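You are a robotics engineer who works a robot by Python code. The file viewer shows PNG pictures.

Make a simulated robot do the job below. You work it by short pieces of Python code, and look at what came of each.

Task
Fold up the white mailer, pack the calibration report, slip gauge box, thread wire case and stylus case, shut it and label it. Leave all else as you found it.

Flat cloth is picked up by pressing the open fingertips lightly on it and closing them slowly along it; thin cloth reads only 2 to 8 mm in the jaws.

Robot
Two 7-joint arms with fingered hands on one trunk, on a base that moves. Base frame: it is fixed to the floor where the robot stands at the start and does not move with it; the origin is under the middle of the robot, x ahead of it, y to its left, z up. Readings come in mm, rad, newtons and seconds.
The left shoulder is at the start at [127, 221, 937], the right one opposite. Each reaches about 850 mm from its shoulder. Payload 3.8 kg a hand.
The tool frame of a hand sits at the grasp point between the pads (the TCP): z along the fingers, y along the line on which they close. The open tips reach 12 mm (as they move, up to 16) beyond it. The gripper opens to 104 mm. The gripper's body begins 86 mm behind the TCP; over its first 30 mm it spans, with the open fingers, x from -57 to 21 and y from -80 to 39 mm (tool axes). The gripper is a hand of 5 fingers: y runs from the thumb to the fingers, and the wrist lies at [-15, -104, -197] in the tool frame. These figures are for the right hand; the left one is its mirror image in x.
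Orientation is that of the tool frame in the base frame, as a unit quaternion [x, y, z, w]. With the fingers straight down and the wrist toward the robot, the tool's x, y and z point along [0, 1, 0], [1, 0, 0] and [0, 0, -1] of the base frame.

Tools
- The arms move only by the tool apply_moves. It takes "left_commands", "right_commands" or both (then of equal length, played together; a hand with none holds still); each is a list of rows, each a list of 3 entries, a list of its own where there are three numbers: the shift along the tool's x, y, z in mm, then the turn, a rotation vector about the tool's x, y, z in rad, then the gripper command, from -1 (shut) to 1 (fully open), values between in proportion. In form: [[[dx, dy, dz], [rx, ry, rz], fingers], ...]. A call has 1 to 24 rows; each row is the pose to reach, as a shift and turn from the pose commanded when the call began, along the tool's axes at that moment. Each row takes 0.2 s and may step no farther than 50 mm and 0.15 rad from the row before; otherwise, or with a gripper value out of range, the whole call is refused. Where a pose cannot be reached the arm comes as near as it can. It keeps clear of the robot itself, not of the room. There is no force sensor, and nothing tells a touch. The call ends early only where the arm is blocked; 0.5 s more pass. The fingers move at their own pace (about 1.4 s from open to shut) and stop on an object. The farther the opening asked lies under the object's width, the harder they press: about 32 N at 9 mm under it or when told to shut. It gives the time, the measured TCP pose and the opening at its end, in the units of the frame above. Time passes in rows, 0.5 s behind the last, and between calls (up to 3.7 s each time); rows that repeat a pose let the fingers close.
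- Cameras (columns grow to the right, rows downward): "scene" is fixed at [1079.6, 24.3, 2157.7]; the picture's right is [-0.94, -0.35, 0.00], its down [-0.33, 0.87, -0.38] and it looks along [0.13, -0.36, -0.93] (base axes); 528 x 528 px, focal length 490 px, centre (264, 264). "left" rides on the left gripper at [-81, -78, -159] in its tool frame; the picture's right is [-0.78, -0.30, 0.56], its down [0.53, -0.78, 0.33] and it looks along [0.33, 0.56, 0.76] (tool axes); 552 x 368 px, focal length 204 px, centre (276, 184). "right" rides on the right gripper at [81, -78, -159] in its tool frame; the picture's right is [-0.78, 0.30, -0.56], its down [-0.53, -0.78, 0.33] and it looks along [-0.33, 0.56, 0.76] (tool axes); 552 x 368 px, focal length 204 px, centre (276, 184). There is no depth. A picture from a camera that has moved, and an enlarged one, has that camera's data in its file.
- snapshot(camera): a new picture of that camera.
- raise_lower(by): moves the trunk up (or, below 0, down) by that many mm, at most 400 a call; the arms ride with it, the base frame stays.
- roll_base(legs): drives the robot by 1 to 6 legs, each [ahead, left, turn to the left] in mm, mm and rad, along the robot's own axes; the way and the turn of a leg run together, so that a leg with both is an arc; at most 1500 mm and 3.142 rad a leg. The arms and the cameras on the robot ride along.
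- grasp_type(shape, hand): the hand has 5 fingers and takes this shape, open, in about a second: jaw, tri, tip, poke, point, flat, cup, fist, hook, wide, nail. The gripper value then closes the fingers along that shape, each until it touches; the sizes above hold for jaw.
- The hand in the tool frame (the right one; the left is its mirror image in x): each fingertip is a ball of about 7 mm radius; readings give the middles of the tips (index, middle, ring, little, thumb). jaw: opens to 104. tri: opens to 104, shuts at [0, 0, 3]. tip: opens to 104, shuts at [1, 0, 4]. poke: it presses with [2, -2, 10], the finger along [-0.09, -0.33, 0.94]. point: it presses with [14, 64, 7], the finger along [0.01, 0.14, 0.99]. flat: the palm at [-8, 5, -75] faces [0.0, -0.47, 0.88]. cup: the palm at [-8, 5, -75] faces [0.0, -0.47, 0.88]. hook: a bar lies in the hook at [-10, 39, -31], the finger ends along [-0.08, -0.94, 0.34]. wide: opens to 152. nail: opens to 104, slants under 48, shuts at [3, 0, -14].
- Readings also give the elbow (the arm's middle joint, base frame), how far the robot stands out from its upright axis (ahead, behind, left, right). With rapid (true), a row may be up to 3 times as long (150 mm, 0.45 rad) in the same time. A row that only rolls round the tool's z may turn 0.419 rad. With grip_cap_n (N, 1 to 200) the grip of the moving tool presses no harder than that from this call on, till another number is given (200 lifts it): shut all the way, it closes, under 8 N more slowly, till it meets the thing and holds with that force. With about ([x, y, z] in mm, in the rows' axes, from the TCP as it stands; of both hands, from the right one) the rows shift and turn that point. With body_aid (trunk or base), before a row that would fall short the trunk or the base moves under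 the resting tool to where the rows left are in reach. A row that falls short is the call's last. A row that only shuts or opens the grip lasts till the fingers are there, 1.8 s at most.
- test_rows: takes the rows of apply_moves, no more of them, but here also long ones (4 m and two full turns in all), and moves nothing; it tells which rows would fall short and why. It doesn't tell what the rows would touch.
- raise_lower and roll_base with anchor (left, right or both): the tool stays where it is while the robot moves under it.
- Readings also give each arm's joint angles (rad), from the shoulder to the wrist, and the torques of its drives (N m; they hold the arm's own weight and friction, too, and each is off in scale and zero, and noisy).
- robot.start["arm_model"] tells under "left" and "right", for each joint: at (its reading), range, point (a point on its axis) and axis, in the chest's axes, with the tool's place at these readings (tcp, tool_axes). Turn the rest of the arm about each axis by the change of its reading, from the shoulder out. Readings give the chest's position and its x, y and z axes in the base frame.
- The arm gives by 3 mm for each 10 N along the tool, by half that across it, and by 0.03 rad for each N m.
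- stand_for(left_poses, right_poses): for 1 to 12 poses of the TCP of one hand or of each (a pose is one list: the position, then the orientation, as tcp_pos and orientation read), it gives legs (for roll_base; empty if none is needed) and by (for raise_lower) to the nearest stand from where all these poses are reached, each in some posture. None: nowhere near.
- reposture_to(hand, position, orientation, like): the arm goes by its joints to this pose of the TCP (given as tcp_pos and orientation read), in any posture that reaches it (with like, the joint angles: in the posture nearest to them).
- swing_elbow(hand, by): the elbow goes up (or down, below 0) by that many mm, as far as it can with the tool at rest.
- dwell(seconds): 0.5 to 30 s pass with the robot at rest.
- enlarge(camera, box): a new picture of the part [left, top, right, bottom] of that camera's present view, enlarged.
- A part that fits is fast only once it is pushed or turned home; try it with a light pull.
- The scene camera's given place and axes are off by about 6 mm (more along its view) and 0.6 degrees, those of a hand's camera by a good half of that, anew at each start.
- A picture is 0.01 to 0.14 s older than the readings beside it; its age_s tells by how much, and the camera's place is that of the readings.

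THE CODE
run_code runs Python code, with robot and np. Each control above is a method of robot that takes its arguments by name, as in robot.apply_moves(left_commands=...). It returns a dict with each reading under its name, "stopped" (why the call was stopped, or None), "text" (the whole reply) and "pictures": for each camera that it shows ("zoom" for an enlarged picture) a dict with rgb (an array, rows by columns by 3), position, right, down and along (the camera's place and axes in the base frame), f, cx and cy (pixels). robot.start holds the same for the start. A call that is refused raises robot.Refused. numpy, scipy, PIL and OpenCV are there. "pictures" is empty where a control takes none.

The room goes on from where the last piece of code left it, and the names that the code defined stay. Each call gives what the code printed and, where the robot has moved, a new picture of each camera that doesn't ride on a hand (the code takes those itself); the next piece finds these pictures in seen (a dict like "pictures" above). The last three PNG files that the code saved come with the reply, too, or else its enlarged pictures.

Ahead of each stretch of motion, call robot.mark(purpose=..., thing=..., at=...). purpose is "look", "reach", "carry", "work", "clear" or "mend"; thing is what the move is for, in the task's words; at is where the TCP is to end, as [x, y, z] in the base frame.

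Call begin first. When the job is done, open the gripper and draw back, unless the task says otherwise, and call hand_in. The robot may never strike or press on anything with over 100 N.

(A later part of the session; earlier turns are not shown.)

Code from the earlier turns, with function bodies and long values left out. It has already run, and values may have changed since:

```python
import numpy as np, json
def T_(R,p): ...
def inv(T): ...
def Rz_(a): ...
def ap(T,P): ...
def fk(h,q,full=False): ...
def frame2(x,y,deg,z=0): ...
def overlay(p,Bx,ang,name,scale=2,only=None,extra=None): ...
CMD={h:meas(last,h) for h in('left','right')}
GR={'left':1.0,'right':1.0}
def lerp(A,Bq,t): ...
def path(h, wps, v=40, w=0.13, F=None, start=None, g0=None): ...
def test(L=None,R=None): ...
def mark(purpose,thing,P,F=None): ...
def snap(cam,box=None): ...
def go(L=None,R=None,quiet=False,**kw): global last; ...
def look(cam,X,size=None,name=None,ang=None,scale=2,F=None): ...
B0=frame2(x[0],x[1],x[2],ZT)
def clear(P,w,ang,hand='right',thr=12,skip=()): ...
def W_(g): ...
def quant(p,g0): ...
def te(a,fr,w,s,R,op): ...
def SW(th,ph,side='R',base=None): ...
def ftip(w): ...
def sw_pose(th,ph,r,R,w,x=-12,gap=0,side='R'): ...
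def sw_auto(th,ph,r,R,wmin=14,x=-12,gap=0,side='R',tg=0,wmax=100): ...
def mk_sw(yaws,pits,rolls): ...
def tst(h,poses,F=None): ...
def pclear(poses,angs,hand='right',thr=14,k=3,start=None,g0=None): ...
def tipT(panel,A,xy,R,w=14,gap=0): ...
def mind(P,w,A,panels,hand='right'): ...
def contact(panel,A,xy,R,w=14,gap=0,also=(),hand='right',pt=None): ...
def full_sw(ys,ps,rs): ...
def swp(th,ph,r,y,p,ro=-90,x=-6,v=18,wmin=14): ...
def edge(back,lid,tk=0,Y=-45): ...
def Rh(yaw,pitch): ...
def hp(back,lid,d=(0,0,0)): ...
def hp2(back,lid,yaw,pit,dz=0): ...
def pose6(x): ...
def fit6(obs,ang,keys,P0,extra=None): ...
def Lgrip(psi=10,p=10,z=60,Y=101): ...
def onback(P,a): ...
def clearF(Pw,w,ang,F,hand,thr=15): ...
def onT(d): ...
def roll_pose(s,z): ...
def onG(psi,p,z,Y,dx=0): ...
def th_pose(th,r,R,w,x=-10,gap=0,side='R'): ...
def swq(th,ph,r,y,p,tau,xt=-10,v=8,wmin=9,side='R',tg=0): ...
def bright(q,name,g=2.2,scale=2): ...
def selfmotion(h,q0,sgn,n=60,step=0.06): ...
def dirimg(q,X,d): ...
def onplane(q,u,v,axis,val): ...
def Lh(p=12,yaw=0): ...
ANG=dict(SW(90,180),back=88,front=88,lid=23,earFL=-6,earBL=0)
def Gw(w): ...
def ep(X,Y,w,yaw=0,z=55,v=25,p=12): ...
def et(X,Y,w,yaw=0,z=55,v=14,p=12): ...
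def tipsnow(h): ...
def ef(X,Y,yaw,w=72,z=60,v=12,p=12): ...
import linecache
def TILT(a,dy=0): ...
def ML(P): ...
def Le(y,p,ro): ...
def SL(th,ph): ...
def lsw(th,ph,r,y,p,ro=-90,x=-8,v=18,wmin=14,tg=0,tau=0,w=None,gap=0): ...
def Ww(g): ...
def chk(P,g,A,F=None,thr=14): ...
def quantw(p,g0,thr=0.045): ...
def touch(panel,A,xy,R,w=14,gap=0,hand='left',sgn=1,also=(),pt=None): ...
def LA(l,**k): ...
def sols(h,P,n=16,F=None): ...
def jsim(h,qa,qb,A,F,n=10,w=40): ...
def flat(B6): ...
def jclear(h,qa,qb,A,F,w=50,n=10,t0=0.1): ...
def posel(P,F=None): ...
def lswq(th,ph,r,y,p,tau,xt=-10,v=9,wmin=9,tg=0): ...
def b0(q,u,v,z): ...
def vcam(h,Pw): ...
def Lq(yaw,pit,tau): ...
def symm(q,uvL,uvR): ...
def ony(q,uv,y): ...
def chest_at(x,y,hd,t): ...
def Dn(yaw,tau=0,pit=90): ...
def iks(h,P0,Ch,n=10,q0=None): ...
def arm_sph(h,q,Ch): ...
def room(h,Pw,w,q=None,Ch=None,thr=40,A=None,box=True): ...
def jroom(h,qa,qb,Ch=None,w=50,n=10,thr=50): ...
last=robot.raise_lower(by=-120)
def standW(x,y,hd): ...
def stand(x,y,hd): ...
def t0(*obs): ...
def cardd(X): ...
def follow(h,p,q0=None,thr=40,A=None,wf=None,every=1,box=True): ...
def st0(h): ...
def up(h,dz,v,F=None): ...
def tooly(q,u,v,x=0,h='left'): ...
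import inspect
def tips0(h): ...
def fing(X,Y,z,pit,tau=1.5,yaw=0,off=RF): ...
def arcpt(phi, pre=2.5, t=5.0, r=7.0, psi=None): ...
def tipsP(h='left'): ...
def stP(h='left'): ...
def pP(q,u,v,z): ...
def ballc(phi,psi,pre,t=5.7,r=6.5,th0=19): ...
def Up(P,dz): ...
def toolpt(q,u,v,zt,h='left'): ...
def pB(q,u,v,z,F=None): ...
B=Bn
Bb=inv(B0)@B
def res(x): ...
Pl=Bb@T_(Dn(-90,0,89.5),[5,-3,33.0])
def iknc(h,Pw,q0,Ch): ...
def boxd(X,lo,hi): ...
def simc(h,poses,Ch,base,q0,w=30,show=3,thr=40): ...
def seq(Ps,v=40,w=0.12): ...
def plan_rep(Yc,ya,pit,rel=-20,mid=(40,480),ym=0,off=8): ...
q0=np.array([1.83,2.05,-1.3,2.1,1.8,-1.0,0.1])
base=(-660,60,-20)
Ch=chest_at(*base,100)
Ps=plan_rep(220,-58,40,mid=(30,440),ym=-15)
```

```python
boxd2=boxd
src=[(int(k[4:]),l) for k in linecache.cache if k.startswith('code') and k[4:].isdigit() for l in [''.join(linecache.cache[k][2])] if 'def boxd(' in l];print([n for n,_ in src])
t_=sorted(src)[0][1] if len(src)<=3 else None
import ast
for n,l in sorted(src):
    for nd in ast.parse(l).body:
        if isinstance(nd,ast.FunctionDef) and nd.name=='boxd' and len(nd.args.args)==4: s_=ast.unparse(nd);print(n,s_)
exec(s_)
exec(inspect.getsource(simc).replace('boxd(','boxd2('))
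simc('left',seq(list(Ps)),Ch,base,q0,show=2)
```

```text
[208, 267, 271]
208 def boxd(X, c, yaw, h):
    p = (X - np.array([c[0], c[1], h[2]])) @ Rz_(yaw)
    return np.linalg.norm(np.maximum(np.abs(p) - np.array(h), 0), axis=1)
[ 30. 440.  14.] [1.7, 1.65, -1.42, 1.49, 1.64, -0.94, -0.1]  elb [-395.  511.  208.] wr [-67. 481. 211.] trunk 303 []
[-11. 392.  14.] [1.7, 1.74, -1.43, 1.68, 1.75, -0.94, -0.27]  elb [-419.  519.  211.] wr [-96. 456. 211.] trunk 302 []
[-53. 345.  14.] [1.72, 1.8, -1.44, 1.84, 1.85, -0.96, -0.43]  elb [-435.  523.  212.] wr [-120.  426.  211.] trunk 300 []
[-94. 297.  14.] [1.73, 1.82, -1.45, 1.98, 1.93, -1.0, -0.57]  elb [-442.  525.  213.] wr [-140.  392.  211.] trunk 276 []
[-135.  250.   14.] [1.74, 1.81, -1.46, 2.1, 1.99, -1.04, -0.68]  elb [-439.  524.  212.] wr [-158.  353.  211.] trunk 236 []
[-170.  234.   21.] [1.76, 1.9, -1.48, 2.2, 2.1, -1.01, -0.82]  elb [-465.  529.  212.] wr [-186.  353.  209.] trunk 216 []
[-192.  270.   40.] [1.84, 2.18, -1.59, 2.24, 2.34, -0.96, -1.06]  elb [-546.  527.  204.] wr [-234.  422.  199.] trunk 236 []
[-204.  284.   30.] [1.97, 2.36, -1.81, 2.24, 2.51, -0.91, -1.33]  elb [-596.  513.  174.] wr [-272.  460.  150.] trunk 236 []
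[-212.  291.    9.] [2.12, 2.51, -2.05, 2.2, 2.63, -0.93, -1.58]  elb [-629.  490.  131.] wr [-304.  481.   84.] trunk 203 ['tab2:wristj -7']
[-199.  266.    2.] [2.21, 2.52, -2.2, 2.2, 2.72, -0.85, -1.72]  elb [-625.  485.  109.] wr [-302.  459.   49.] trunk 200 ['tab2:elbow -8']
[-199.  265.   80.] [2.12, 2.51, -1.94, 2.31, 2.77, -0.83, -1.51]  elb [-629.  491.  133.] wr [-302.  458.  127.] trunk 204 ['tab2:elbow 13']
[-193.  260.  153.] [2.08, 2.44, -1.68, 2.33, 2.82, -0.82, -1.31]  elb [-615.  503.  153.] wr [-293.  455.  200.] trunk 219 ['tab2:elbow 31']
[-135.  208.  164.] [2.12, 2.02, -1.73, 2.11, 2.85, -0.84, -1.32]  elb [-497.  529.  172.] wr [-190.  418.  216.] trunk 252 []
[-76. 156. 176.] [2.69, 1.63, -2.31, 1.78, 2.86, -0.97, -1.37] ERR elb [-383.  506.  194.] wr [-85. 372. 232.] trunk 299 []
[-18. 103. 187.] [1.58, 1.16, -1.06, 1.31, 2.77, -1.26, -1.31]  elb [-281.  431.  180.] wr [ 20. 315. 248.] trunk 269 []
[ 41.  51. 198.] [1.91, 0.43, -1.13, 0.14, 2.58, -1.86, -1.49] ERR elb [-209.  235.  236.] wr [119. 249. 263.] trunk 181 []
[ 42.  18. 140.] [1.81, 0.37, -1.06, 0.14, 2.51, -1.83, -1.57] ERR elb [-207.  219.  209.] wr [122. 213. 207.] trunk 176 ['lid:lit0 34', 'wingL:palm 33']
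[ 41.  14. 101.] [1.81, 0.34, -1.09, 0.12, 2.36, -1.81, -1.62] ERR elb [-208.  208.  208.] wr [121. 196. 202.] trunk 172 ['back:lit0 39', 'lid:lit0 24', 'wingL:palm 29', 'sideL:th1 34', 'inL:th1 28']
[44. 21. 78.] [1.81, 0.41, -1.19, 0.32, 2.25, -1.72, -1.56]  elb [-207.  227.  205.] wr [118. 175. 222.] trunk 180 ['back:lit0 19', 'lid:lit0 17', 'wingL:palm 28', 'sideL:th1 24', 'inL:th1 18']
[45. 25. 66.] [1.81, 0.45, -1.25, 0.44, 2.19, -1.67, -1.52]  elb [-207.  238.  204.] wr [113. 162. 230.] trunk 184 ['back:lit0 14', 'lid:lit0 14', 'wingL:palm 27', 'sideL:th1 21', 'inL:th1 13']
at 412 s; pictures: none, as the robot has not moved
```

```python
Pr=T_(Dn(68,3,90),[101,921,9])
pa=path('left',[(Up(Pl,100),None,35),(T_(Dn(-95),[42,140,132]),None),(T_(Dn(-25),[60,480,128]),Gw(93)),(T_(Dn(50,2),[100,790,122]),Gw(112)),(T_(Dn(66,3),[106,905,85]),None),(Up(Pr,22),None,35)],F=B0,v=48,w=0.14)
pa=quantw(pa,GR['left']);print(len(pa),[round(Ww(g)) for _,g in pa])
qe=follow('left',pa,every=3,thr=35)
def Pd(x,y,rho,z=9): return T_(Dn(70+rho,3,90),[x,y,z])
ps=path('left',[(Pr,None),(Pd(105,895,0),None),(Pd(104,725,0),None),(Pd(68,665,-15),None),(Pd(45,437,-148),None)],F=B0,v=22,w=0.12,start=pa[-1][0],g0=pa[-1][1])
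print(len(ps));follow('left',ps,q0=qe,every=3,thr=35)
test(L=pa+ps)
```

```text
28 [93, 93, 93, 93, 93, 93, 93, 93, 93, 93, 93, 93, 93, 93, 93, 93, 98, 98, 102, 102, 106, 106, 110, 110, 110, 110, 110, 110]
[ 26. -16.  84.] [1.79, 0.21, -1.34, 1.31, 1.81, -1.21, -0.53]  elbz 213 ['back:lit0 21', 'lid:lit0 20']
[ 34.  60. 133.] [1.85, 0.47, -1.29, 1.59, 1.82, -1.25, -0.33]  elbz 232 []
[ 45. 191. 131.] [1.85, 0.94, -1.26, 2.0, 1.77, -1.22, -0.06]  elbz 229 []
[ 51. 307. 130.] [1.86, 1.37, -1.24, 2.26, 1.7, -1.23, 0.21]  elbz 227 []
[ 57. 424. 129.] [1.88, 1.76, -1.22, 2.37, 1.65, -1.26, 0.36]  elbz 221 []
[ 67. 531. 127.] [1.87, 2.01, -1.21, 2.35, 1.54, -1.31, 0.49]  elbz 218 []
[ 79. 630. 125.] [1.83, 2.1, -1.21, 2.24, 1.38, -1.38, 0.69]  elbz 222 []
[ 92. 729. 123.] [1.76, 2.09, -1.21, 2.05, 1.22, -1.46, 0.89]  elbz 230 []
[103. 842. 105.] [1.69, 2.01, -1.25, 1.72, 1.08, -1.48, 1.02]  elbz 235 ['printer:th0 34']
[101. 921.  31.] [1.64, 1.95, -1.43, 1.47, 1.04, -1.29, 1.12]  elbz 231 ['printer:th0 23']
33
[101. 921.   9.] [1.63, 1.95, -1.49, 1.47, 1.04, -1.24, 1.16]  elbz 230 ['printer:palm 22']
[105. 857.   9.] [1.62, 1.96, -1.47, 1.67, 0.99, -1.37, 1.36]  elbz 231 ['printer:lit3 22']
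[104. 792.   9.] [1.62, 1.94, -1.46, 1.86, 0.97, -1.49, 1.51]  elbz 231 ['printer:lit3 23', 'card:idx0 34']
[104. 727.   9.] [1.63, 1.88, -1.44, 2.0, 0.97, -1.62, 1.67]  elbz 228 ['card:idx0 25']
[ 72. 671.   9.] [1.63, 1.99, -1.45, 2.26, 0.96, -1.56, 1.61]  elbz 234 []
[ 65. 634.   9.] [1.63, 2.08, -1.46, 2.39, 0.95, -1.37, 1.38]  elbz 237 []
[ 61. 599.   9.] [1.64, 2.14, -1.47, 2.45, 1.01, -1.16, 1.08]  elbz 240 ['card:idx0 32']
[ 58. 564.   9.] [1.63, 2.17, -1.47, 2.47, 1.14, -0.97, 0.73]  elbz 241 ['card:mid0 35']
[ 54. 530.   9.] [1.63, 2.15, -1.46, 2.44, 1.36, -0.85, 0.31]  elbz 241 []
[ 51. 495.   9.] [1.64, 2.07, -1.47, 2.39, 1.62, -0.83, -0.13]  elbz 235 []
[ 47. 460.   9.] [1.68, 1.94, -1.48, 2.32, 1.84, -0.91, -0.52]  elbz 226 []
[ 45. 437.   9.] [1.7, 1.83, -1.49, 2.26, 1.95, -0.98, -0.73]  elbz 221 []
61 rows: left hand would fall short: row 12, 16, 17, 18, 19, 20, 21, 22, 23, 24 (row 12: the arm is stretched; short by 39.0 mm and 4.241 rad; another posture of the arm reaches the last pose; with body_aid the robot looks for a place from which the rows are in reach)
left fingertips at the last pose, as now bent (base frame): [[1166.0, -472.0, 854.0], [1171.0, -488.0, 855.0], [1177.0, -504.0, 860.0], [1183.0, -517.0, 878.0], [1270.0, -444.0, 856.0]]
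at 412 s; pictures: scene
```

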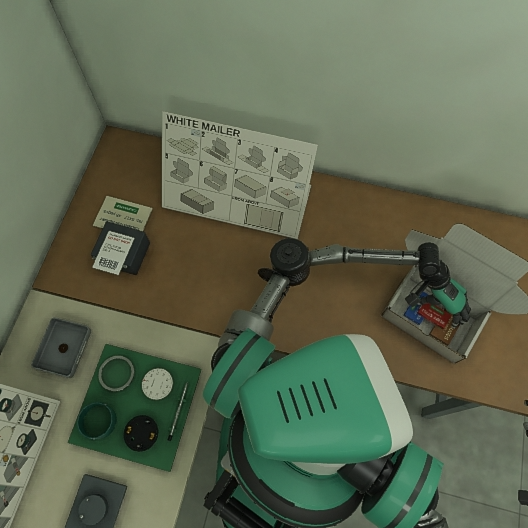

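```python
test(L=pa[:14])
mark('reach','calibration report',Pr,F=B0)
go(L=pa,quiet=True);st0('left')
q=snap('left');bright(q,'l.png',1.3)
s=look('scene',[0,0,40],size=140);overlay(s,B,ANG,'s.png',2)
test(L=ps)
```

```text
14 rows: every row is in reach
left fingertips at the last pose, as now bent (base frame): [[1219.0, -520.0, 974.0], [1235.0, -526.0, 974.0], [1251.0, -532.0, 978.0], [1265.0, -536.0, 995.0], [1266.0, -422.0, 975.0]]
left [ 98.9 919.1  30.9] lag [-2.1 -1.9 -0.1] w 110.3 q [1.649, 1.967, -1.433, 1.489, 1.035, -1.295, 1.122] elb [-267.  748.  229.]
  tips [[127.1, 973.8, 30.0], [112.2, 980.8, 29.6], [96.4, 988.2, 33.0], [83.3, 990.6, 54.7], [74.9, 861.5, 30.4]] 
  tool [[-5.5, 61.3, 0.9], [10.9, 62.2, 2.1], [28.4, 63.1, -0.4], [42.6, 60.5, -21.4], [0.5, -62.3, 0.3]]
33 rows: every row is in reach
left fingertips at the last pose, as now bent (base frame): [[1159.0, -474.0, 857.0], [1164.0, -491.0, 857.0], [1168.0, -507.0, 861.0], [1175.0, -519.0, 883.0], [1278.0, -441.0, 859.0]]
at 419 s; pictures: scene, l.png, s.png
```

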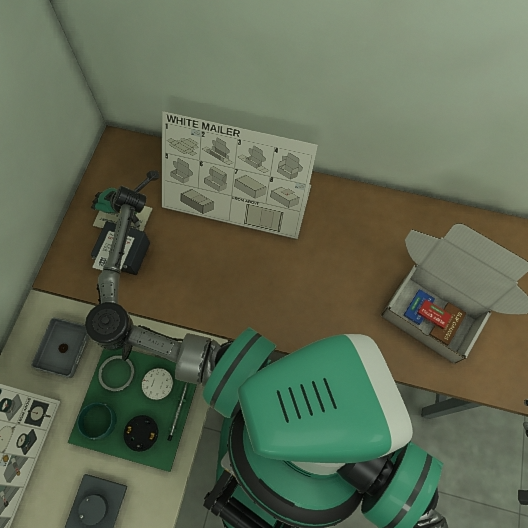

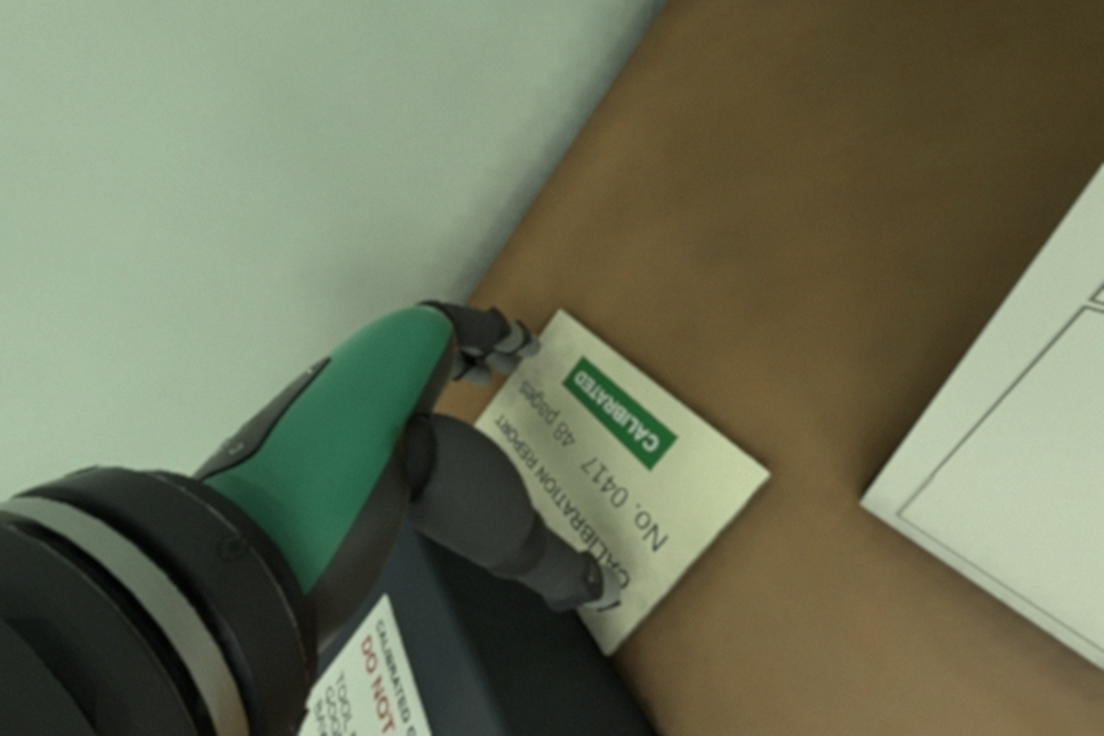

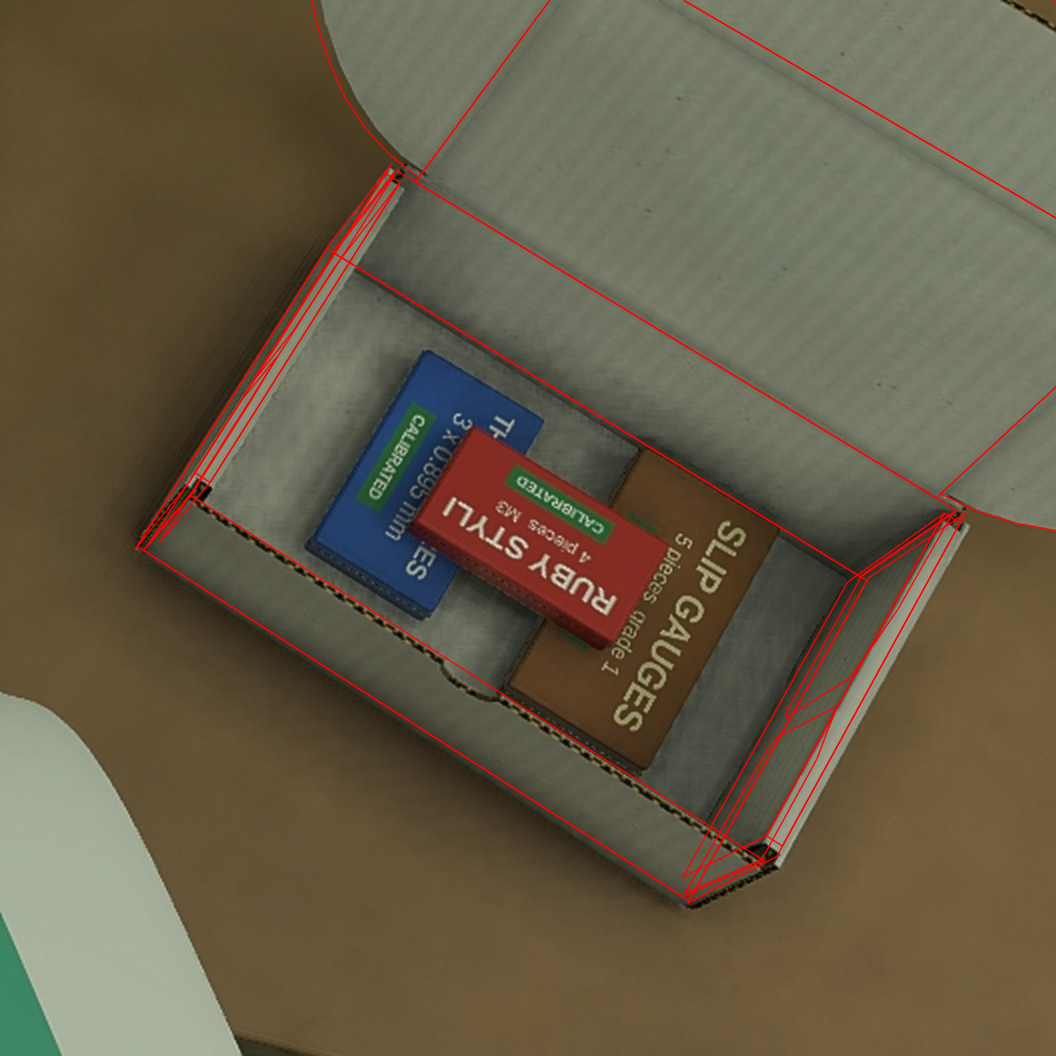

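```python
c=np.array([b0(q,u,v,5.5)[:2] for u,v in[(560,309),(771,474),(608,655)]]);print(c.round(1).tolist(),'card',[b0(q,u,v,0).round(1).tolist() for u,v in[(861,503),(1103,670)]])
mark('work','calibration report',Pd(104,725,0),F=B0)
p=path('left',[(Up(Pr,9),None,13),(Pr,None,6),(Pd(104,900,0),None,11),(Pd(104,830,0),None,22),(Pd(102,725,0),None,26)],F=B0)
go(L=p,quiet=True);st0('left')
q=snap('left');bright(q,'l.png',1.3)
```

```text
[[154.2, 992.0], [149.3, 844.0], [45.6, 847.7]] card [[159.9, 817.4, 0.0], [159.3, 757.2, 0.0]]
left [ 98.3 728.1  14.1] lag [-3.7  3.1  5.1] w 112.6 q [1.655, 1.897, -1.459, 2.025, 0.946, -1.642, 1.674] elb [-245.  749.  228.]
  tips [[124.7, 784.2, 14.6], [109.1, 790.4, 13.8], [93.1, 797.1, 17.2], [79.7, 798.7, 38.8], [76.6, 668.5, 13.4]] 
  tool [[-5.8, 61.7, 0.4], [10.9, 62.2, 2.1], [28.4, 63.1, -0.4], [42.6, 60.5, -21.4], [0.1, -63.5, -0.5]]
at 422 s; pictures: scene, l.png
```

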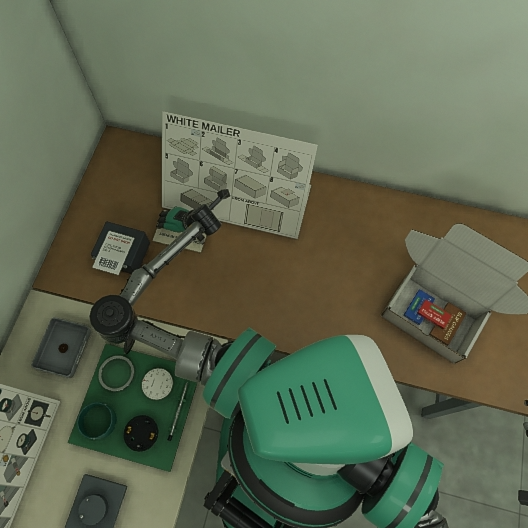

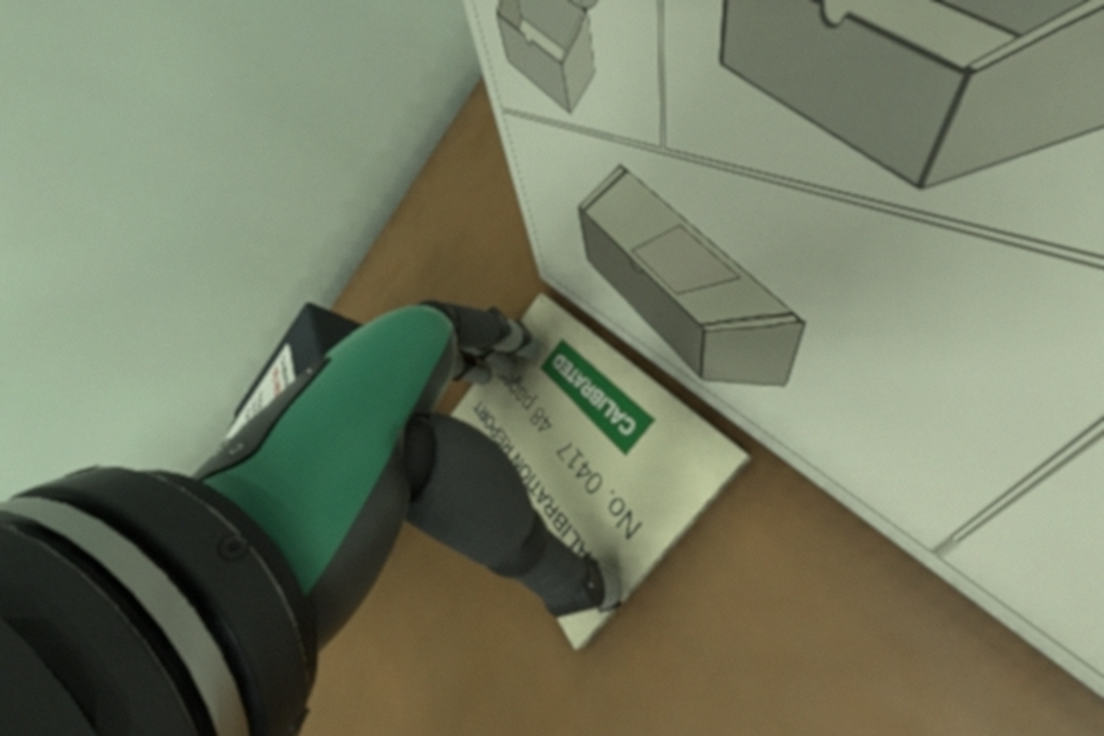

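```python
def rep_pose(q,pts):
    c=np.array([b0(q,u,v,5.5)[:2] for u,v in pts]);return c
c=rep_pose(q,[(543,294),(751,457),(577,649)]);print(c.round(1).tolist(),'card',[b0(q,u,v,0).round(1).tolist() for u,v in[(541,279),(1103,697)]])
cc=(c[0]+c[2])/2;yw=np.degrees(np.arctan2(*(c[0]-c[1])[::-1]));print(cc,yw)
Mh=inv(B0)@CMD['left'];Rel=inv(Mh)@frame2(cc[0],cc[1],yw,0);print(Rel[:3,3])
def repc(P): return ap(P@Rel,[[74,52.5,0],[74,-52.5,0],[-74,52.5,0],[-74,-52.5,0]])[:,:2]
ps=path('left',[(Pd(78,690,-6),None),(Pd(56,640,-26),None),(Pd(40,430,-148),None)],F=B0,v=20,w=0.115)
for P,g in ps:
    r=repc(inv(B0)@P);print((inv(B0)@P)[:2,3].round(0),'maxX',r[:,0].max().round(0),'maxY',r[:,1].max().round(0))
follow('left',ps,every=4,thr=30);test(L=ps)
```

```text
[[153.0, 807.1], [153.9, 660.3], [49.6, 660.7]] card [[159.5, 823.6, 0.0], [160.9, 571.2, 0.0]]
[101.28 733.91] 90.38002221790599
[3.24 8.12 9.18]
[ 91. 709.] maxX 146.0 maxY 794.0
[ 80. 692.] maxX 139.0 maxY 780.0
[ 72. 676.] maxX 139.0 maxY 768.0
[ 65. 660.] maxX 139.0 maxY 755.0
[ 58. 644.] maxX 139.0 maxY 741.0
[ 55. 631.] maxX 142.0 maxY 730.0
[ 54. 620.] maxX 146.0 maxY 718.0
[ 54. 609.] maxX 148.0 maxY 706.0
[ 53. 598.] maxX 150.0 maxY 692.0
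[ 52. 587.] maxX 150.0 maxY 677.0
[ 51. 575.] maxX 148.0 maxY 660.0
[ 50. 564.] maxX 146.0 maxY 643.0
[ 49. 553.] maxX 142.0 maxY 625.0
[ 49. 542.] maxX 137.0 maxY 605.0
[ 48. 531.] maxX 131.0 maxY 585.0
[ 47. 519.] maxX 135.0 maxY 579.0
[ 46. 508.] maxX 138.0 maxY 574.0
[ 45. 497.] maxX 141.0 maxY 568.0
[ 44. 486.] maxX 142.0 maxY 562.0
[ 43. 475.] maxX 142.0 maxY 554.0
[ 43. 464.] maxX 141.0 maxY 546.0
[ 42. 452.] maxX 138.0 maxY 536.0
[ 41. 441.] maxX 134.0 maxY 525.0
[ 40. 430.] maxX 129.0 maxY 513.0
[ 91. 709.   9.] [1.65, 1.92, -1.47, 2.09, 0.96, -1.63, 1.67]  elbz 228 []
[ 58. 644.   9.] [1.66, 2.07, -1.48, 2.38, 0.94, -1.47, 1.5]  elbz 234 []
[ 53. 598.   9.] [1.66, 2.16, -1.49, 2.48, 0.98, -1.2, 1.13]  elbz 237 []
[ 49. 553.   9.] [1.66, 2.19, -1.49, 2.5, 1.15, -0.96, 0.68]  elbz 239 []
[ 46. 508.   9.] [1.65, 2.13, -1.48, 2.46, 1.45, -0.84, 0.14]  elbz 237 []
[ 43. 464.   9.] [1.69, 1.99, -1.49, 2.37, 1.76, -0.88, -0.38]  elbz 227 []
[ 40. 430.   9.] [1.71, 1.83, -1.51, 2.28, 1.93, -0.97, -0.71]  elbz 220 []
24 rows: every row is in reach
left fingertips at the last pose, as now bent (base frame): [[1151.0, -471.0, 857.0], [1156.0, -487.0, 857.0], [1160.0, -503.0, 861.0], [1168.0, -515.0, 883.0], [1271.0, -437.0, 860.0]]
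at 422 s; pictures: scene
```

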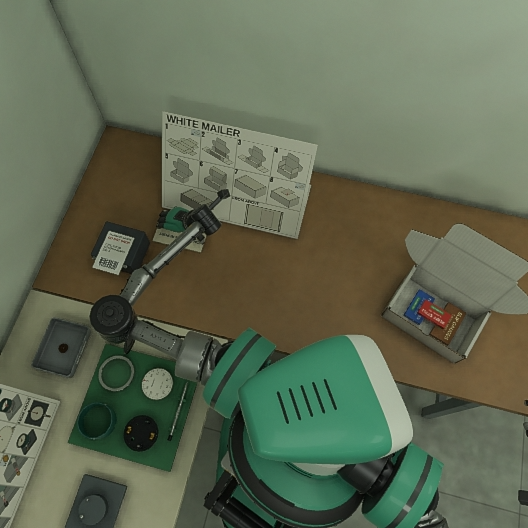

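```python
mark('work','calibration report',ps[-1][0],F=np.eye(4))
go(L=ps[:8],quiet=True);st0('left')
q=snap('left');bright(q,'l.png',1.3)
```

```text
left [ 52.2 610.2  13.9] lag [-1.4  1.2  4.9] w 111.5 q [1.656, 2.14, -1.475, 2.478, 0.948, -1.288, 1.253] elb [-320.  748.  238.]
  tips [[109.9, 632.9, 14.2], [103.8, 648.6, 12.9], [95.7, 664.0, 17.0], [87.2, 674.2, 38.7], [-3.5, 582.2, 12.6]] 
  tool [[-5.8, 61.7, 0.4], [10.8, 63.3, 2.7], [28.4, 63.1, -0.4], [42.6, 60.5, -21.4], [0.2, -62.4, 0.2]]
at 424 s; pictures: scene, l.png
```

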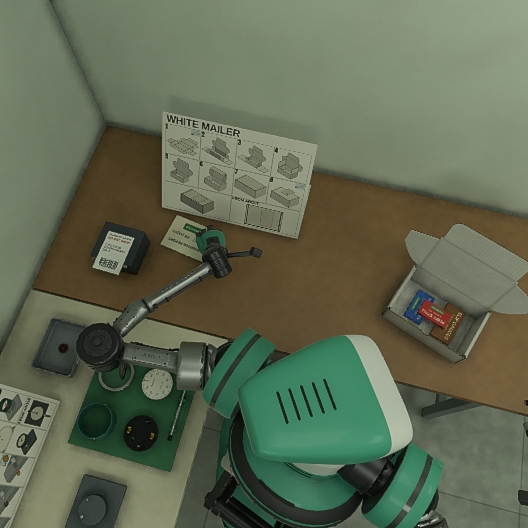

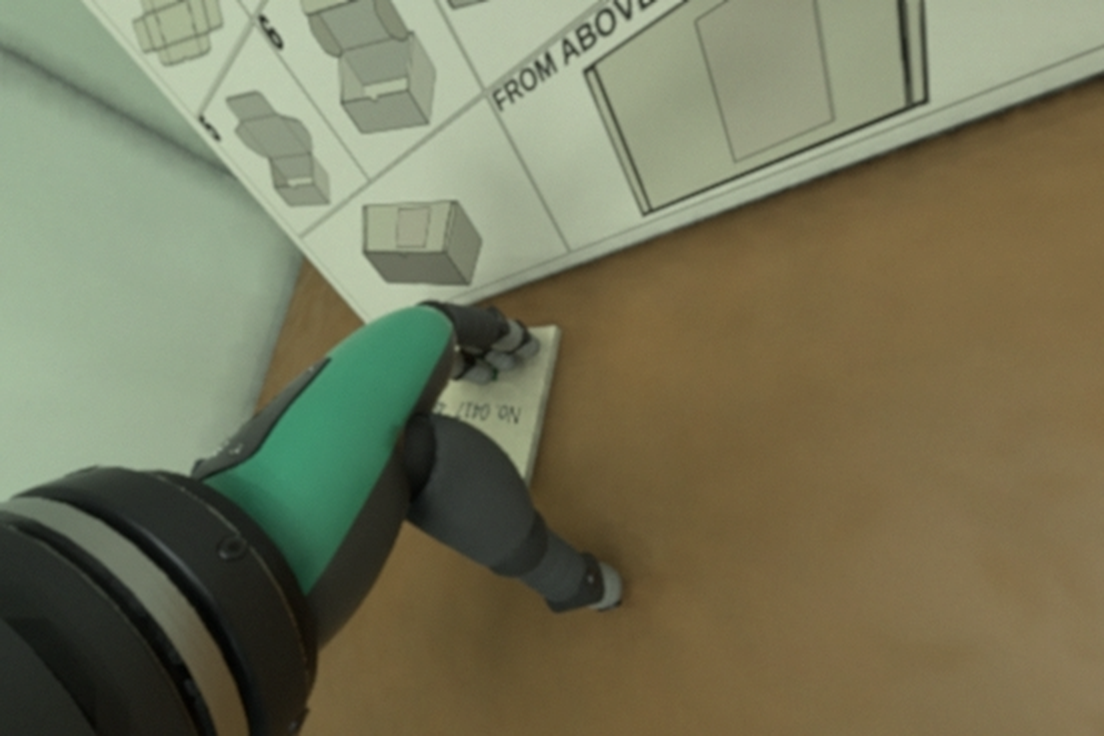

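```python
zz=look('scene',[80,690,0],size=100,F=B0);bright(zz,'c.png',1.4)
print([b0(q,u,v,5.5).round(1).tolist() for u,v in[(556,325),(526,480)]])
```

```text
[[123.3, 618.2, 5.5], [38.2, 630.5, 5.5]]
at 424 s; pictures: c.png
```

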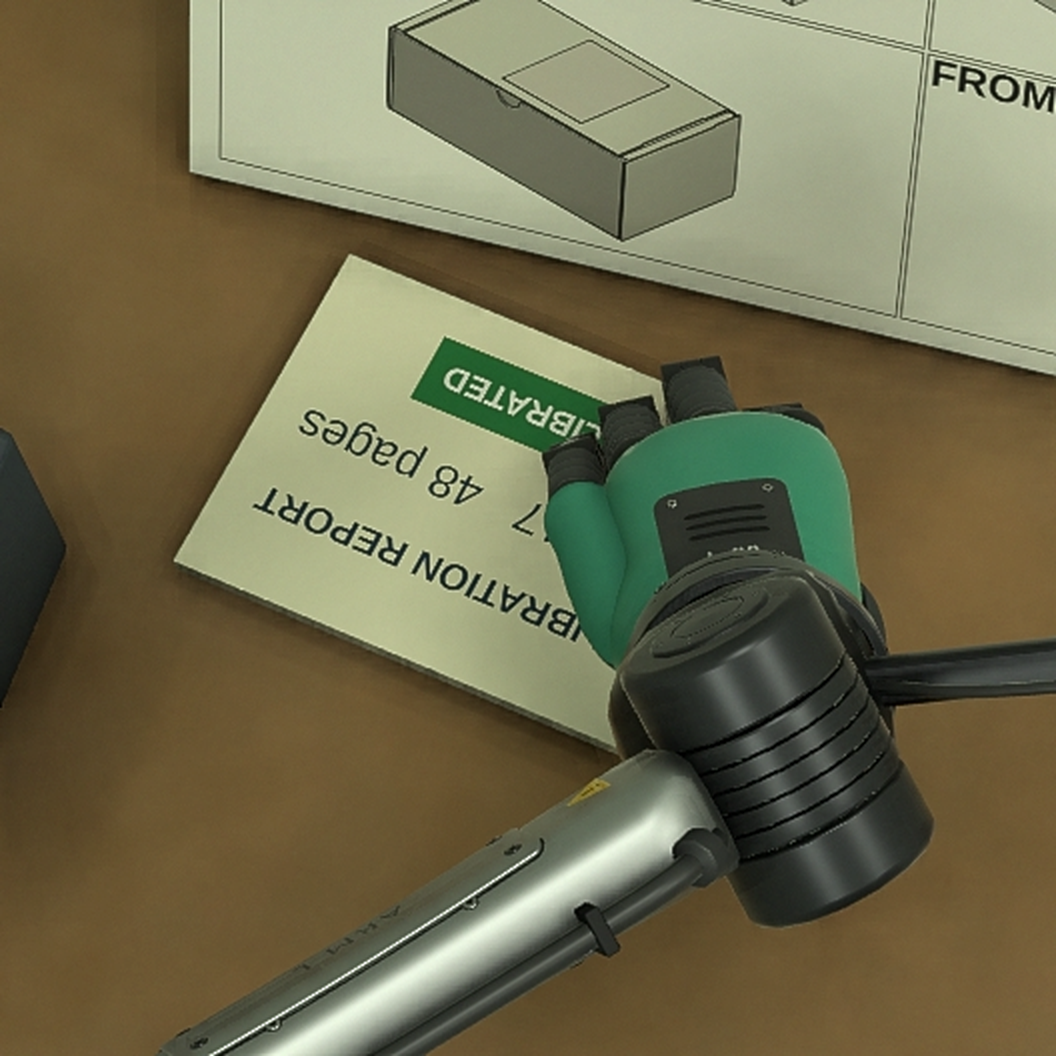

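```python
c=np.array([b0(zz,u,v,5.5)[:2] for u,v in[(350,254),(173,561),(610,748),(660,374)]]);print(c.round(1).tolist())
def plan2(Yc,ya,pit,ins=13,off=10):
    e=Rz_(ya)[:,0];n=Rz_(ya)[:,1];C=np.array([-172+ins,Yc,0])
    Pend=T_(Dn(ya,3,89.5),C+[0,0,10])
    Pp=T_(Dn(ya,0,pit),C-e*37-n*off+[0,0,2]);Ppre=Pp.copy();Ppre[:3,3]+=-e*30+[0,0,-3]
    Pup=T_(Dn(ya,0,70),C-e*45+[0,0,35])
    return [Pend,Pup,Ppre,Pp,Up(Pp,150),Bb@T_(Dn(0,0,48),[-40,-8,190]),Bb@T_(Dn(0,0,48),[0,-8,92]),Bb@T_(Dn(0,0,70),[-18,-8,72])]
for base in [(-625,10,-20),(-625,-40,-20),(-680,20,-20),(-680,-30,-15),(-720,40,-20)]:
    Ch=chest_at(*base,100)
    for Yc,ya in [(165,-45),(165,-55),(120,-50),(220,-50)]:
        Ps=plan2(Yc,ya,42)
        q_,r=simc('left',seq(Ps[:4]),Ch,base,q0,show=0);q2,r2=simc('left',seq(Ps[3:]),Ch,base,q_,show=0)
        print(base,Yc,ya,[float(v) for v in r.values()],q_.round(2).tolist(),[float(v) for v in r2.values()],q2.round(2).tolist())
```

```text
[[149.5, 766.3], [45.6, 783.5], [22.5, 649.4], [135.4, 669.7]]
(-625, 10, -20) 165 -45 [0.243, 0.0, 0.66, 124.0] [1.96, 2.57, -2.24, 2.5, 2.86, -0.5, -1.97] [0.536, 0.0, 0.52, 91.0] [-0.06, 2.57, 0.06, 2.22, 2.86, 0.48, -0.23]
(-625, 10, -20) 165 -55 [0.034, 0.0, 0.38, 137.0] [1.99, 2.53, -2.18, 2.37, 2.86, -0.68, -1.88] [0.49, 0.0, 0.49, 107.0] [-0.06, 2.57, 0.06, 2.22, 2.86, 0.48, -0.23]
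(-625, 10, -20) 120 -50 [0.289, 0.0, 0.56, 104.0] [2.0, 2.53, -2.29, 2.51, 2.86, -0.43, -1.96] [0.516, 0.0, 0.53, 85.0] [-0.06, 2.57, 0.06, 2.22, 2.86, 0.48, -0.23]
(-625, 10, -20) 220 -50 [0.16, 0.0, 0.44, 168.0] [1.97, 2.57, -2.12, 2.3, 2.86, -0.77, -1.88] [0.49, 0.0, 0.47, 112.0] [-0.06, 2.57, 0.06, 2.22, 2.86, 0.48, -0.23]
(-625, -40, -20) 165 -45 [0.271, 0.0, 0.55, 156.0] [1.95, 2.57, -2.15, 2.38, 2.86, -0.67, -1.93] [0.333, 0.0, 0.46, 118.0] [-0.01, 2.57, -0.05, 2.25, 2.86, 0.42, -0.2]
(-625, -40, -20) 165 -55 [0.055, 0.0, 0.36, 172.0] [2.0, 2.56, -2.11, 2.24, 2.86, -0.85, -1.85] [0.269, 0.0, 0.47, 129.0] [-0.01, 2.57, -0.05, 2.25, 2.86, 0.42, -0.2]
(-625, -40, -20) 120 -50 [0.139, 0.0, 0.54, 133.0] [1.97, 2.57, -2.19, 2.42, 2.86, -0.61, -1.92] [0.324, 0.0, 0.5, 112.0] [-0.01, 2.57, -0.05, 2.25, 2.86, 0.42, -0.2]
(-625, -40, -20) 220 -50 [0.142, 0.0, 0.36, 190.0] [2.0, 2.57, -2.07, 2.15, 2.86, -0.92, -1.84] [0.27, 0.0, 0.44, 133.0] [-0.01, 2.57, -0.05, 2.25, 2.86, 0.42, -0.2]
(-680, 20, -20) 165 -45 [0.001, 0.0, 0.52, 158.0] [2.16, 2.48, -2.29, 2.4, 2.7, -0.39, -1.73] [0.387, 0.0, 0.48, 133.0] [-0.22, 2.57, 0.03, 2.01, 2.86, 0.39, -0.13]
(-680, 20, -20) 165 -55 [0.0, 0.02, 0.23, 178.0] [2.36, 2.48, -2.3, 2.26, 2.47, -0.68, -1.5] [0.387, 0.0, 0.75, 152.0] [-0.22, 2.57, 0.03, 2.01, 2.86, 0.39, -0.13]
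(-680, 20, -20) 120 -50 [0.0, 0.0, 0.33, 139.0] [2.35, 2.48, -2.41, 2.42, 2.32, -0.41, -1.41] [0.387, 0.0, 0.64, 127.0] [-0.22, 2.57, 0.03, 2.01, 2.86, 0.39, -0.13]
(-680, 20, -20) 220 -50 [0.0, 0.0, 0.31, 189.0] [2.22, 2.51, -2.19, 2.21, 2.67, -0.7, -1.64] [0.387, 0.0, 0.44, 158.0] [-0.22, 2.57, 0.03, 2.01, 2.86, 0.39, -0.13]
(-680, -30, -15) 165 -45 [0.0, 0.0, 0.24, 184.0] [2.38, 2.5, -2.32, 2.29, 2.42, -0.58, -1.45] [0.313, 0.0, 0.63, 156.0] [-0.23, 2.57, 0.06, 1.97, 2.86, 0.34, -0.15]
(-680, -30, -15) 165 -55 [0.0, 0.2, 0.21, 199.0] [2.33, 2.32, -2.29, 2.14, 2.66, -0.73, -1.62] [0.313, 0.0, 0.71, 165.0] [-0.23, 2.57, 0.06, 1.97, 2.86, 0.34, -0.15]
(-680, -30, -15) 120 -50 [0.0, 0.12, 0.28, 167.0] [2.39, 2.38, -2.39, 2.31, 2.46, -0.51, -1.49] [0.313, 0.0, 0.79, 149.0] [-0.23, 2.57, 0.06, 1.97, 2.86, 0.34, -0.15]
(-680, -30, -15) 220 -50 [0.0, 0.09, 0.19, 210.0] [2.37, 2.43, -2.22, 2.07, 2.59, -0.83, -1.56] [0.313, 0.0, 0.74, 166.0] [-0.23, 2.57, 0.06, 1.97, 2.86, 0.34, -0.15]
(-720, 40, -20) 165 -45 [0.0, 0.04, 0.34, 165.0] [2.44, 2.44, -2.42, 2.34, 2.23, -0.37, -1.28] [0.463, 0.0, 0.62, 157.0] [-0.33, 2.57, 0.03, 1.85, 2.86, 0.34, -0.06]
(-720, 40, -20) 165 -55 [0.0, 0.19, 0.26, 203.0] [2.4, 2.28, -2.37, 2.19, 2.6, -0.54, -1.57] [0.463, 0.0, 0.7, 165.0] [-0.33, 2.57, 0.03, 1.85, 2.86, 0.34, -0.06]
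(-720, 40, -20) 120 -50 [0.0, 0.05, 0.41, 152.0] [2.49, 2.3, -2.52, 2.33, 2.28, -0.3, -1.32] [0.463, 0.0, 0.84, 152.0] [-0.33, 2.57, 0.03, 1.85, 2.86, 0.34, -0.06]
(-720, 40, -20) 220 -50 [0.0, 0.08, 0.22, 207.0] [2.41, 2.42, -2.29, 2.16, 2.51, -0.64, -1.49] [0.463, 0.0, 0.76, 165.0] [-0.33, 2.57, 0.03, 1.85, 2.86, 0.34, -0.06]
at 424 s; pictures: none, as the robot has not moved
```

```python
Pg=T_(Dn(-9,3.3,89.6),[83.8,698.5,9.0])
Pn=inv(B0)@CMD['left']
p=path('left',[(Up(Pn,18),None,12),(Up(Pg,22),Gw(116),30),(Up(Pg,2),None,10)],F=B0)
p=[(P,Gw(116)) if i>=2 else (P,g) for i,(P,g) in enumerate(p)];p[:2]=[(P,GR['left']) for P,g in p[:2]]
follow('left',p,every=2,thr=30)
mark('mend','calibration report',Pg,F=B0)
go(L=p,quiet=True,grip_cap_n=3.5);st0('left')
l1=snap('left',[200,110,420,330]);bright(l1,'b.png',1.5)
```

```text
[ 54. 609.  20.] [1.67, 2.14, -1.45, 2.47, 1.0, -1.29, 1.21]  elbz 237 []
[ 62. 632.  28.] [1.68, 2.21, -1.45, 2.39, 1.1, -1.14, 0.93]  elbz 237 []
[ 73. 667.  30.] [1.69, 2.26, -1.47, 2.24, 1.31, -0.96, 0.47]  elbz 236 ['card:idx0 29']
[ 84. 698.  29.] [1.73, 2.24, -1.5, 2.06, 1.56, -0.9, 0.01]  elbz 230 ['card:mid0 19']
[ 84. 698.  11.] [1.72, 2.24, -1.55, 2.06, 1.53, -0.85, 0.01]  elbz 229 ['card:mid0 10']
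left [ 80.6 699.6  11.7] lag [-3.2  1.1  0.7] w 115.9 q [1.728, 2.25, -1.539, 2.07, 1.536, -0.862, 0.01] elb [-352.  743.  227.]
  tips [[142.5, 684.5, 11.5], [147.1, 700.0, 11.8], [149.5, 716.8, 17.0], [147.7, 730.7, 37.6], [16.7, 709.7, 14.0]] 
  tool [[-5.3, 63.5, 0.3], [10.8, 65.6, 1.0], [28.0, 65.4, -3.2], [42.7, 61.5, -23.0], [0.1, -64.7, -2.7]]
at 426 s; pictures: scene, b.png
```

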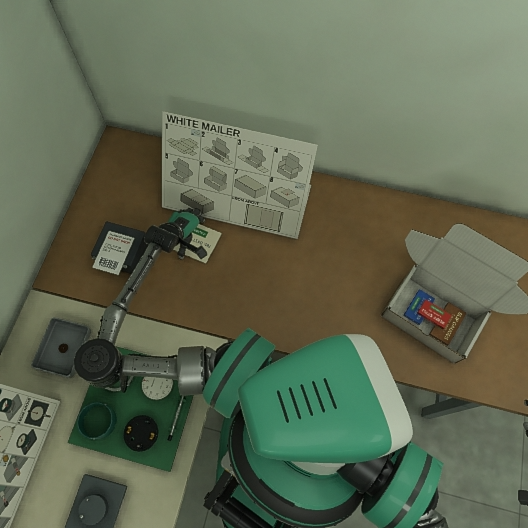

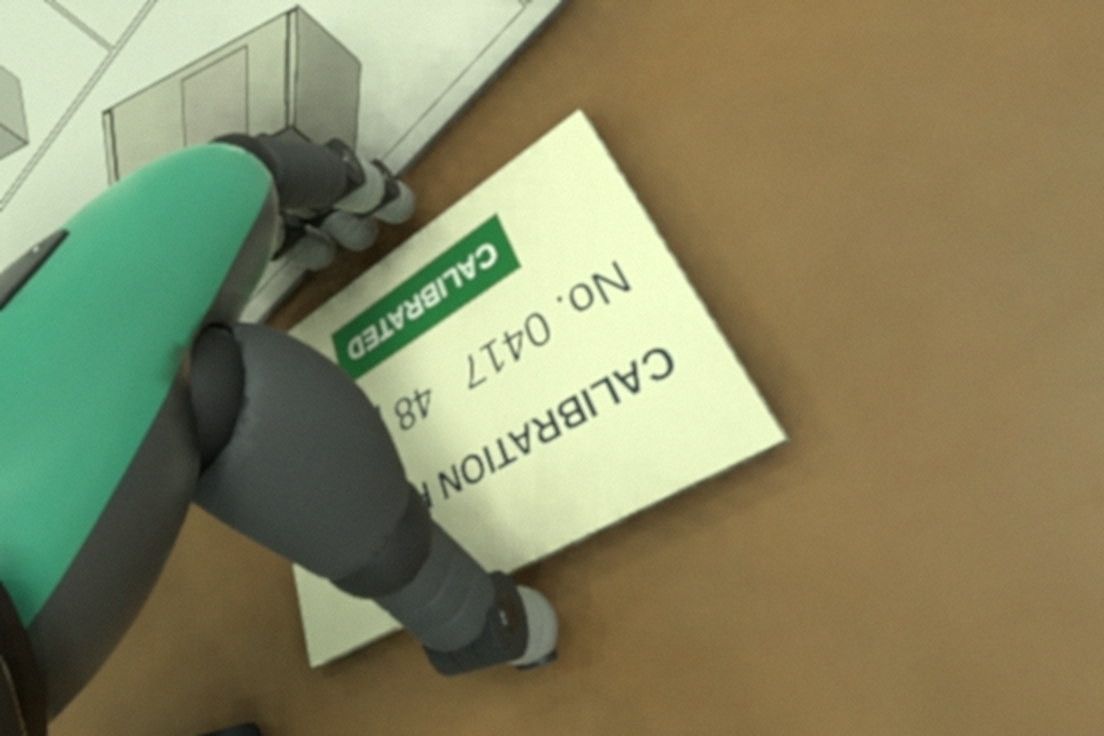

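```python
Pg=T_(Dn(-9,3.3,88.8),[84.5,698.5,9.6])
go(L=[(B0@Pg,Gw(116)),(B0@Pg,Gw(98))],quiet=True,grip_cap_n=3.5);st0('left')
P2=T_(Dn(-9,3.3,88.8),[85,475,9.6])
p=path('left',[(lerp(Pg,P2,0.07),None,8),(P2,None,26)],F=B0);test(L=p)
mark('carry','calibration report',P2,F=B0)
go(L=p[:4],quiet=True);st0('left')
l1=snap('left',[200,110,420,330]);bright(l1,'b.png',1.5)
```

```text
left [ 82.7 698.3  11.2] lag [-1.8 -0.2  1.6] w 102.7 q [1.733, 2.258, -1.55, 2.077, 1.532, -0.841, 0.01] elb [-353.  745.  226.]
  tips [[138.7, 683.8, 9.1], [142.0, 699.7, 8.7], [139.9, 717.6, 13.5], [142.3, 731.5, 31.9], [25.5, 707.2, 8.2]] 
  tool [[-5.7, 57.5, 3.0], [10.5, 58.3, 4.3], [28.1, 53.5, 0.3], [43.2, 54.1, -17.3], [-0.3, -57.9, 1.8]]
10 rows: every row is in reach
left fingertips at the last pose, as now bent (base frame): [[1253.0, -554.0, 857.0], [1270.0, -556.0, 858.0], [1287.0, -551.0, 862.0], [1301.0, -552.0, 880.0], [1264.0, -438.0, 856.0]]
left [ 83.1 628.5  12. ] lag [-1.6 -1.7  2.4] w 99.0 q [1.724, 2.21, -1.536, 2.255, 1.344, -0.874, 0.305] elb [-338.  747.  227.]
  tips [[138.7, 613.4, 10.0], [142.1, 631.0, 9.7], [137.6, 648.3, 14.5], [139.4, 661.9, 31.2], [25.9, 637.4, 9.0]] 
  tool [[-6.3, 57.3, 2.8], [11.5, 57.9, 4.2], [28.1, 50.8, 0.1], [42.8, 50.8, -15.8], [-0.3, -57.9, 1.8]]
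at 429 s; pictures: scene, b.png
```

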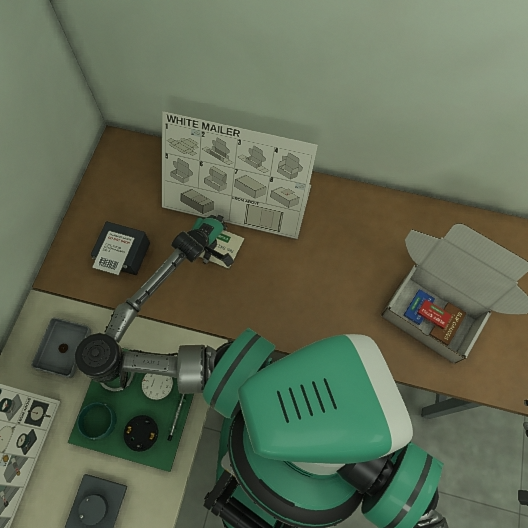

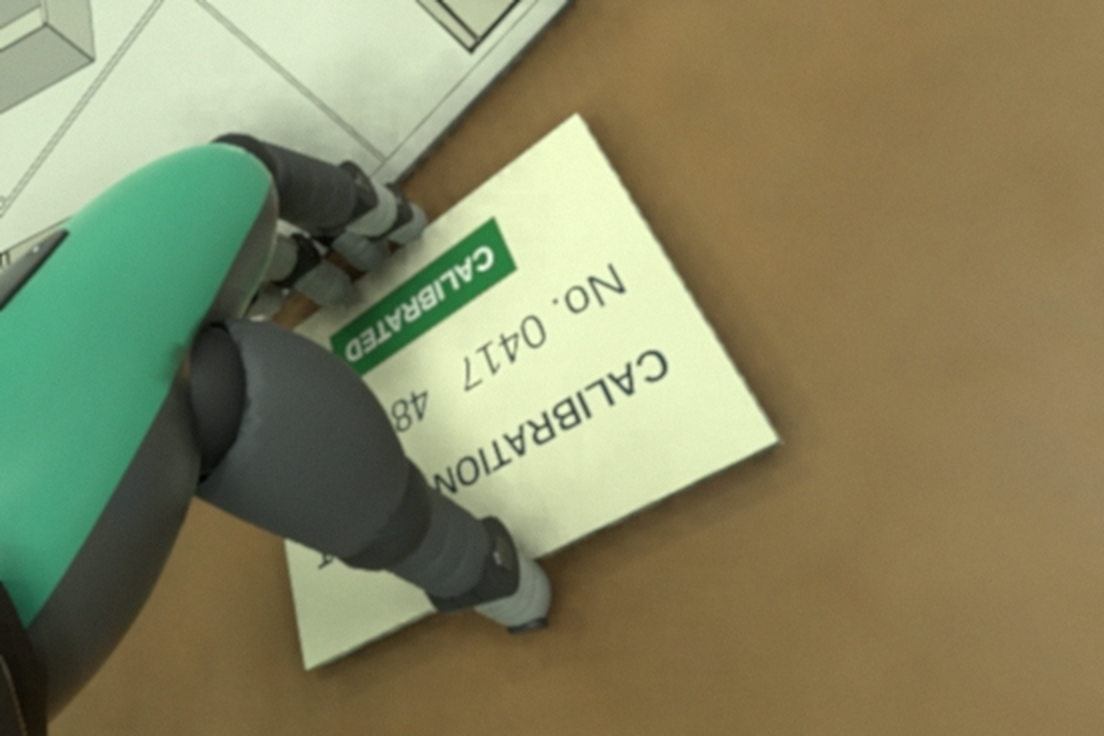

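```python
go(L=p[4:],quiet=True);st0('left')
l1=snap('left',[200,110,420,330]);bright(l1,'b.png',1.5)
def plan3(Yc,ya,pit,ins=13,off=6):
    e=Rz_(ya)[:,0];n=Rz_(ya)[:,1];C=np.array([-172+ins,Yc,0])
    Pend=T_(Dn(ya+90,3,89),C+[0,0,10])
    Pp=T_(Dn(ya,0,pit),C-e*58-n*off+[0,0,2]);Ppre=Pp.copy();Ppre[:3,3]+=-e*30+[0,0,-3]
    Pup=T_(Dn(ya+35,0,75),C-e*60+[0,0,50])
    return [Pend,Up(Pend,25),Pup,Ppre,Pp,Up(Pp,150)]
qn=np.array(last['left_joint angles'])
for base in [(-648,-55,-19.6),(-648,-90,-19.6),(-660,-70,-12)]:
    Ch=chest_at(*base,100)
    for Yc,ya in [(165,-55),(165,-60),(130,-55),(200,-55)]:
        Ps=[T_(Dn(-9,3,89),[base[0]+515,base[1]+198,10])]+plan3(Yc,ya,42)
        q_,r=simc('left',seq(Ps),Ch,base,qn,show=0)
        print(base,Yc,ya,[float(v) for v in r.values()],q_.round(2).tolist())
```

```text
left [ 84.3 476.6  10.4] lag [-0.7  1.6  0.8] w 96.7 q [1.684, 1.859, -1.475, 2.471, 1.012, -1.121, 0.925] elb [-235.  747.  220.]
  tips [[140.0, 461.7, 8.6], [143.4, 479.2, 8.2], [138.8, 496.5, 13.0], [140.6, 510.1, 29.7], [26.9, 485.7, 7.3]] 
  tool [[-6.3, 57.3, 2.8], [11.5, 57.9, 4.2], [28.1, 50.8, 0.1], [42.8, 50.8, -15.8], [-0.1, -58.2, 1.8]]
(-648, -55, -19.6) 165 -55 [0.393, 0.0, 0.6, 150.0] [2.02, 2.55, -1.61, 2.24, 2.86, -0.95, -1.34]
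(-648, -55, -19.6) 165 -60 [0.33, 0.0, 0.41, 155.0] [2.04, 2.47, -1.62, 2.15, 2.86, -1.05, -1.35]
(-648, -55, -19.6) 130 -55 [0.508, 0.0, 0.61, 128.0] [1.99, 2.55, -1.61, 2.34, 2.86, -0.85, -1.34]
(-648, -55, -19.6) 200 -55 [0.275, 0.0, 0.53, 174.0] [2.04, 2.53, -1.6, 2.12, 2.86, -1.06, -1.35]
(-648, -90, -19.6) 165 -55 [0.275, 0.0, 0.53, 174.0] [2.04, 2.53, -1.6, 2.12, 2.86, -1.06, -1.35]
(-648, -90, -19.6) 165 -60 [0.226, 0.0, 0.38, 178.0] [2.06, 2.45, -1.62, 2.04, 2.86, -1.15, -1.36]
(-648, -90, -19.6) 130 -55 [0.393, 0.0, 0.6, 150.0] [2.02, 2.55, -1.61, 2.24, 2.86, -0.95, -1.34]
(-648, -90, -19.6) 200 -55 [0.155, 0.0, 0.47, 183.0] [2.05, 2.51, -1.6, 2.0, 2.86, -1.15, -1.36]
(-660, -70, -12) 165 -55 [0.152, 0.0, 0.36, 154.0] [2.46, 2.33, -1.85, 2.17, 2.51, -1.0, -1.05]
(-660, -70, -12) 165 -60 [0.099, 0.0, 0.31, 157.0] [2.47, 2.26, -1.88, 2.08, 2.58, -1.08, -1.12]
(-660, -70, -12) 130 -55 [0.235, 0.0, 0.44, 137.0] [2.44, 2.32, -1.88, 2.27, 2.48, -0.89, -1.02]
(-660, -70, -12) 200 -55 [0.06, 0.0, 0.31, 172.0] [2.48, 2.32, -1.83, 2.06, 2.54, -1.1, -1.09]
at 431 s; pictures: scene, b.png
```

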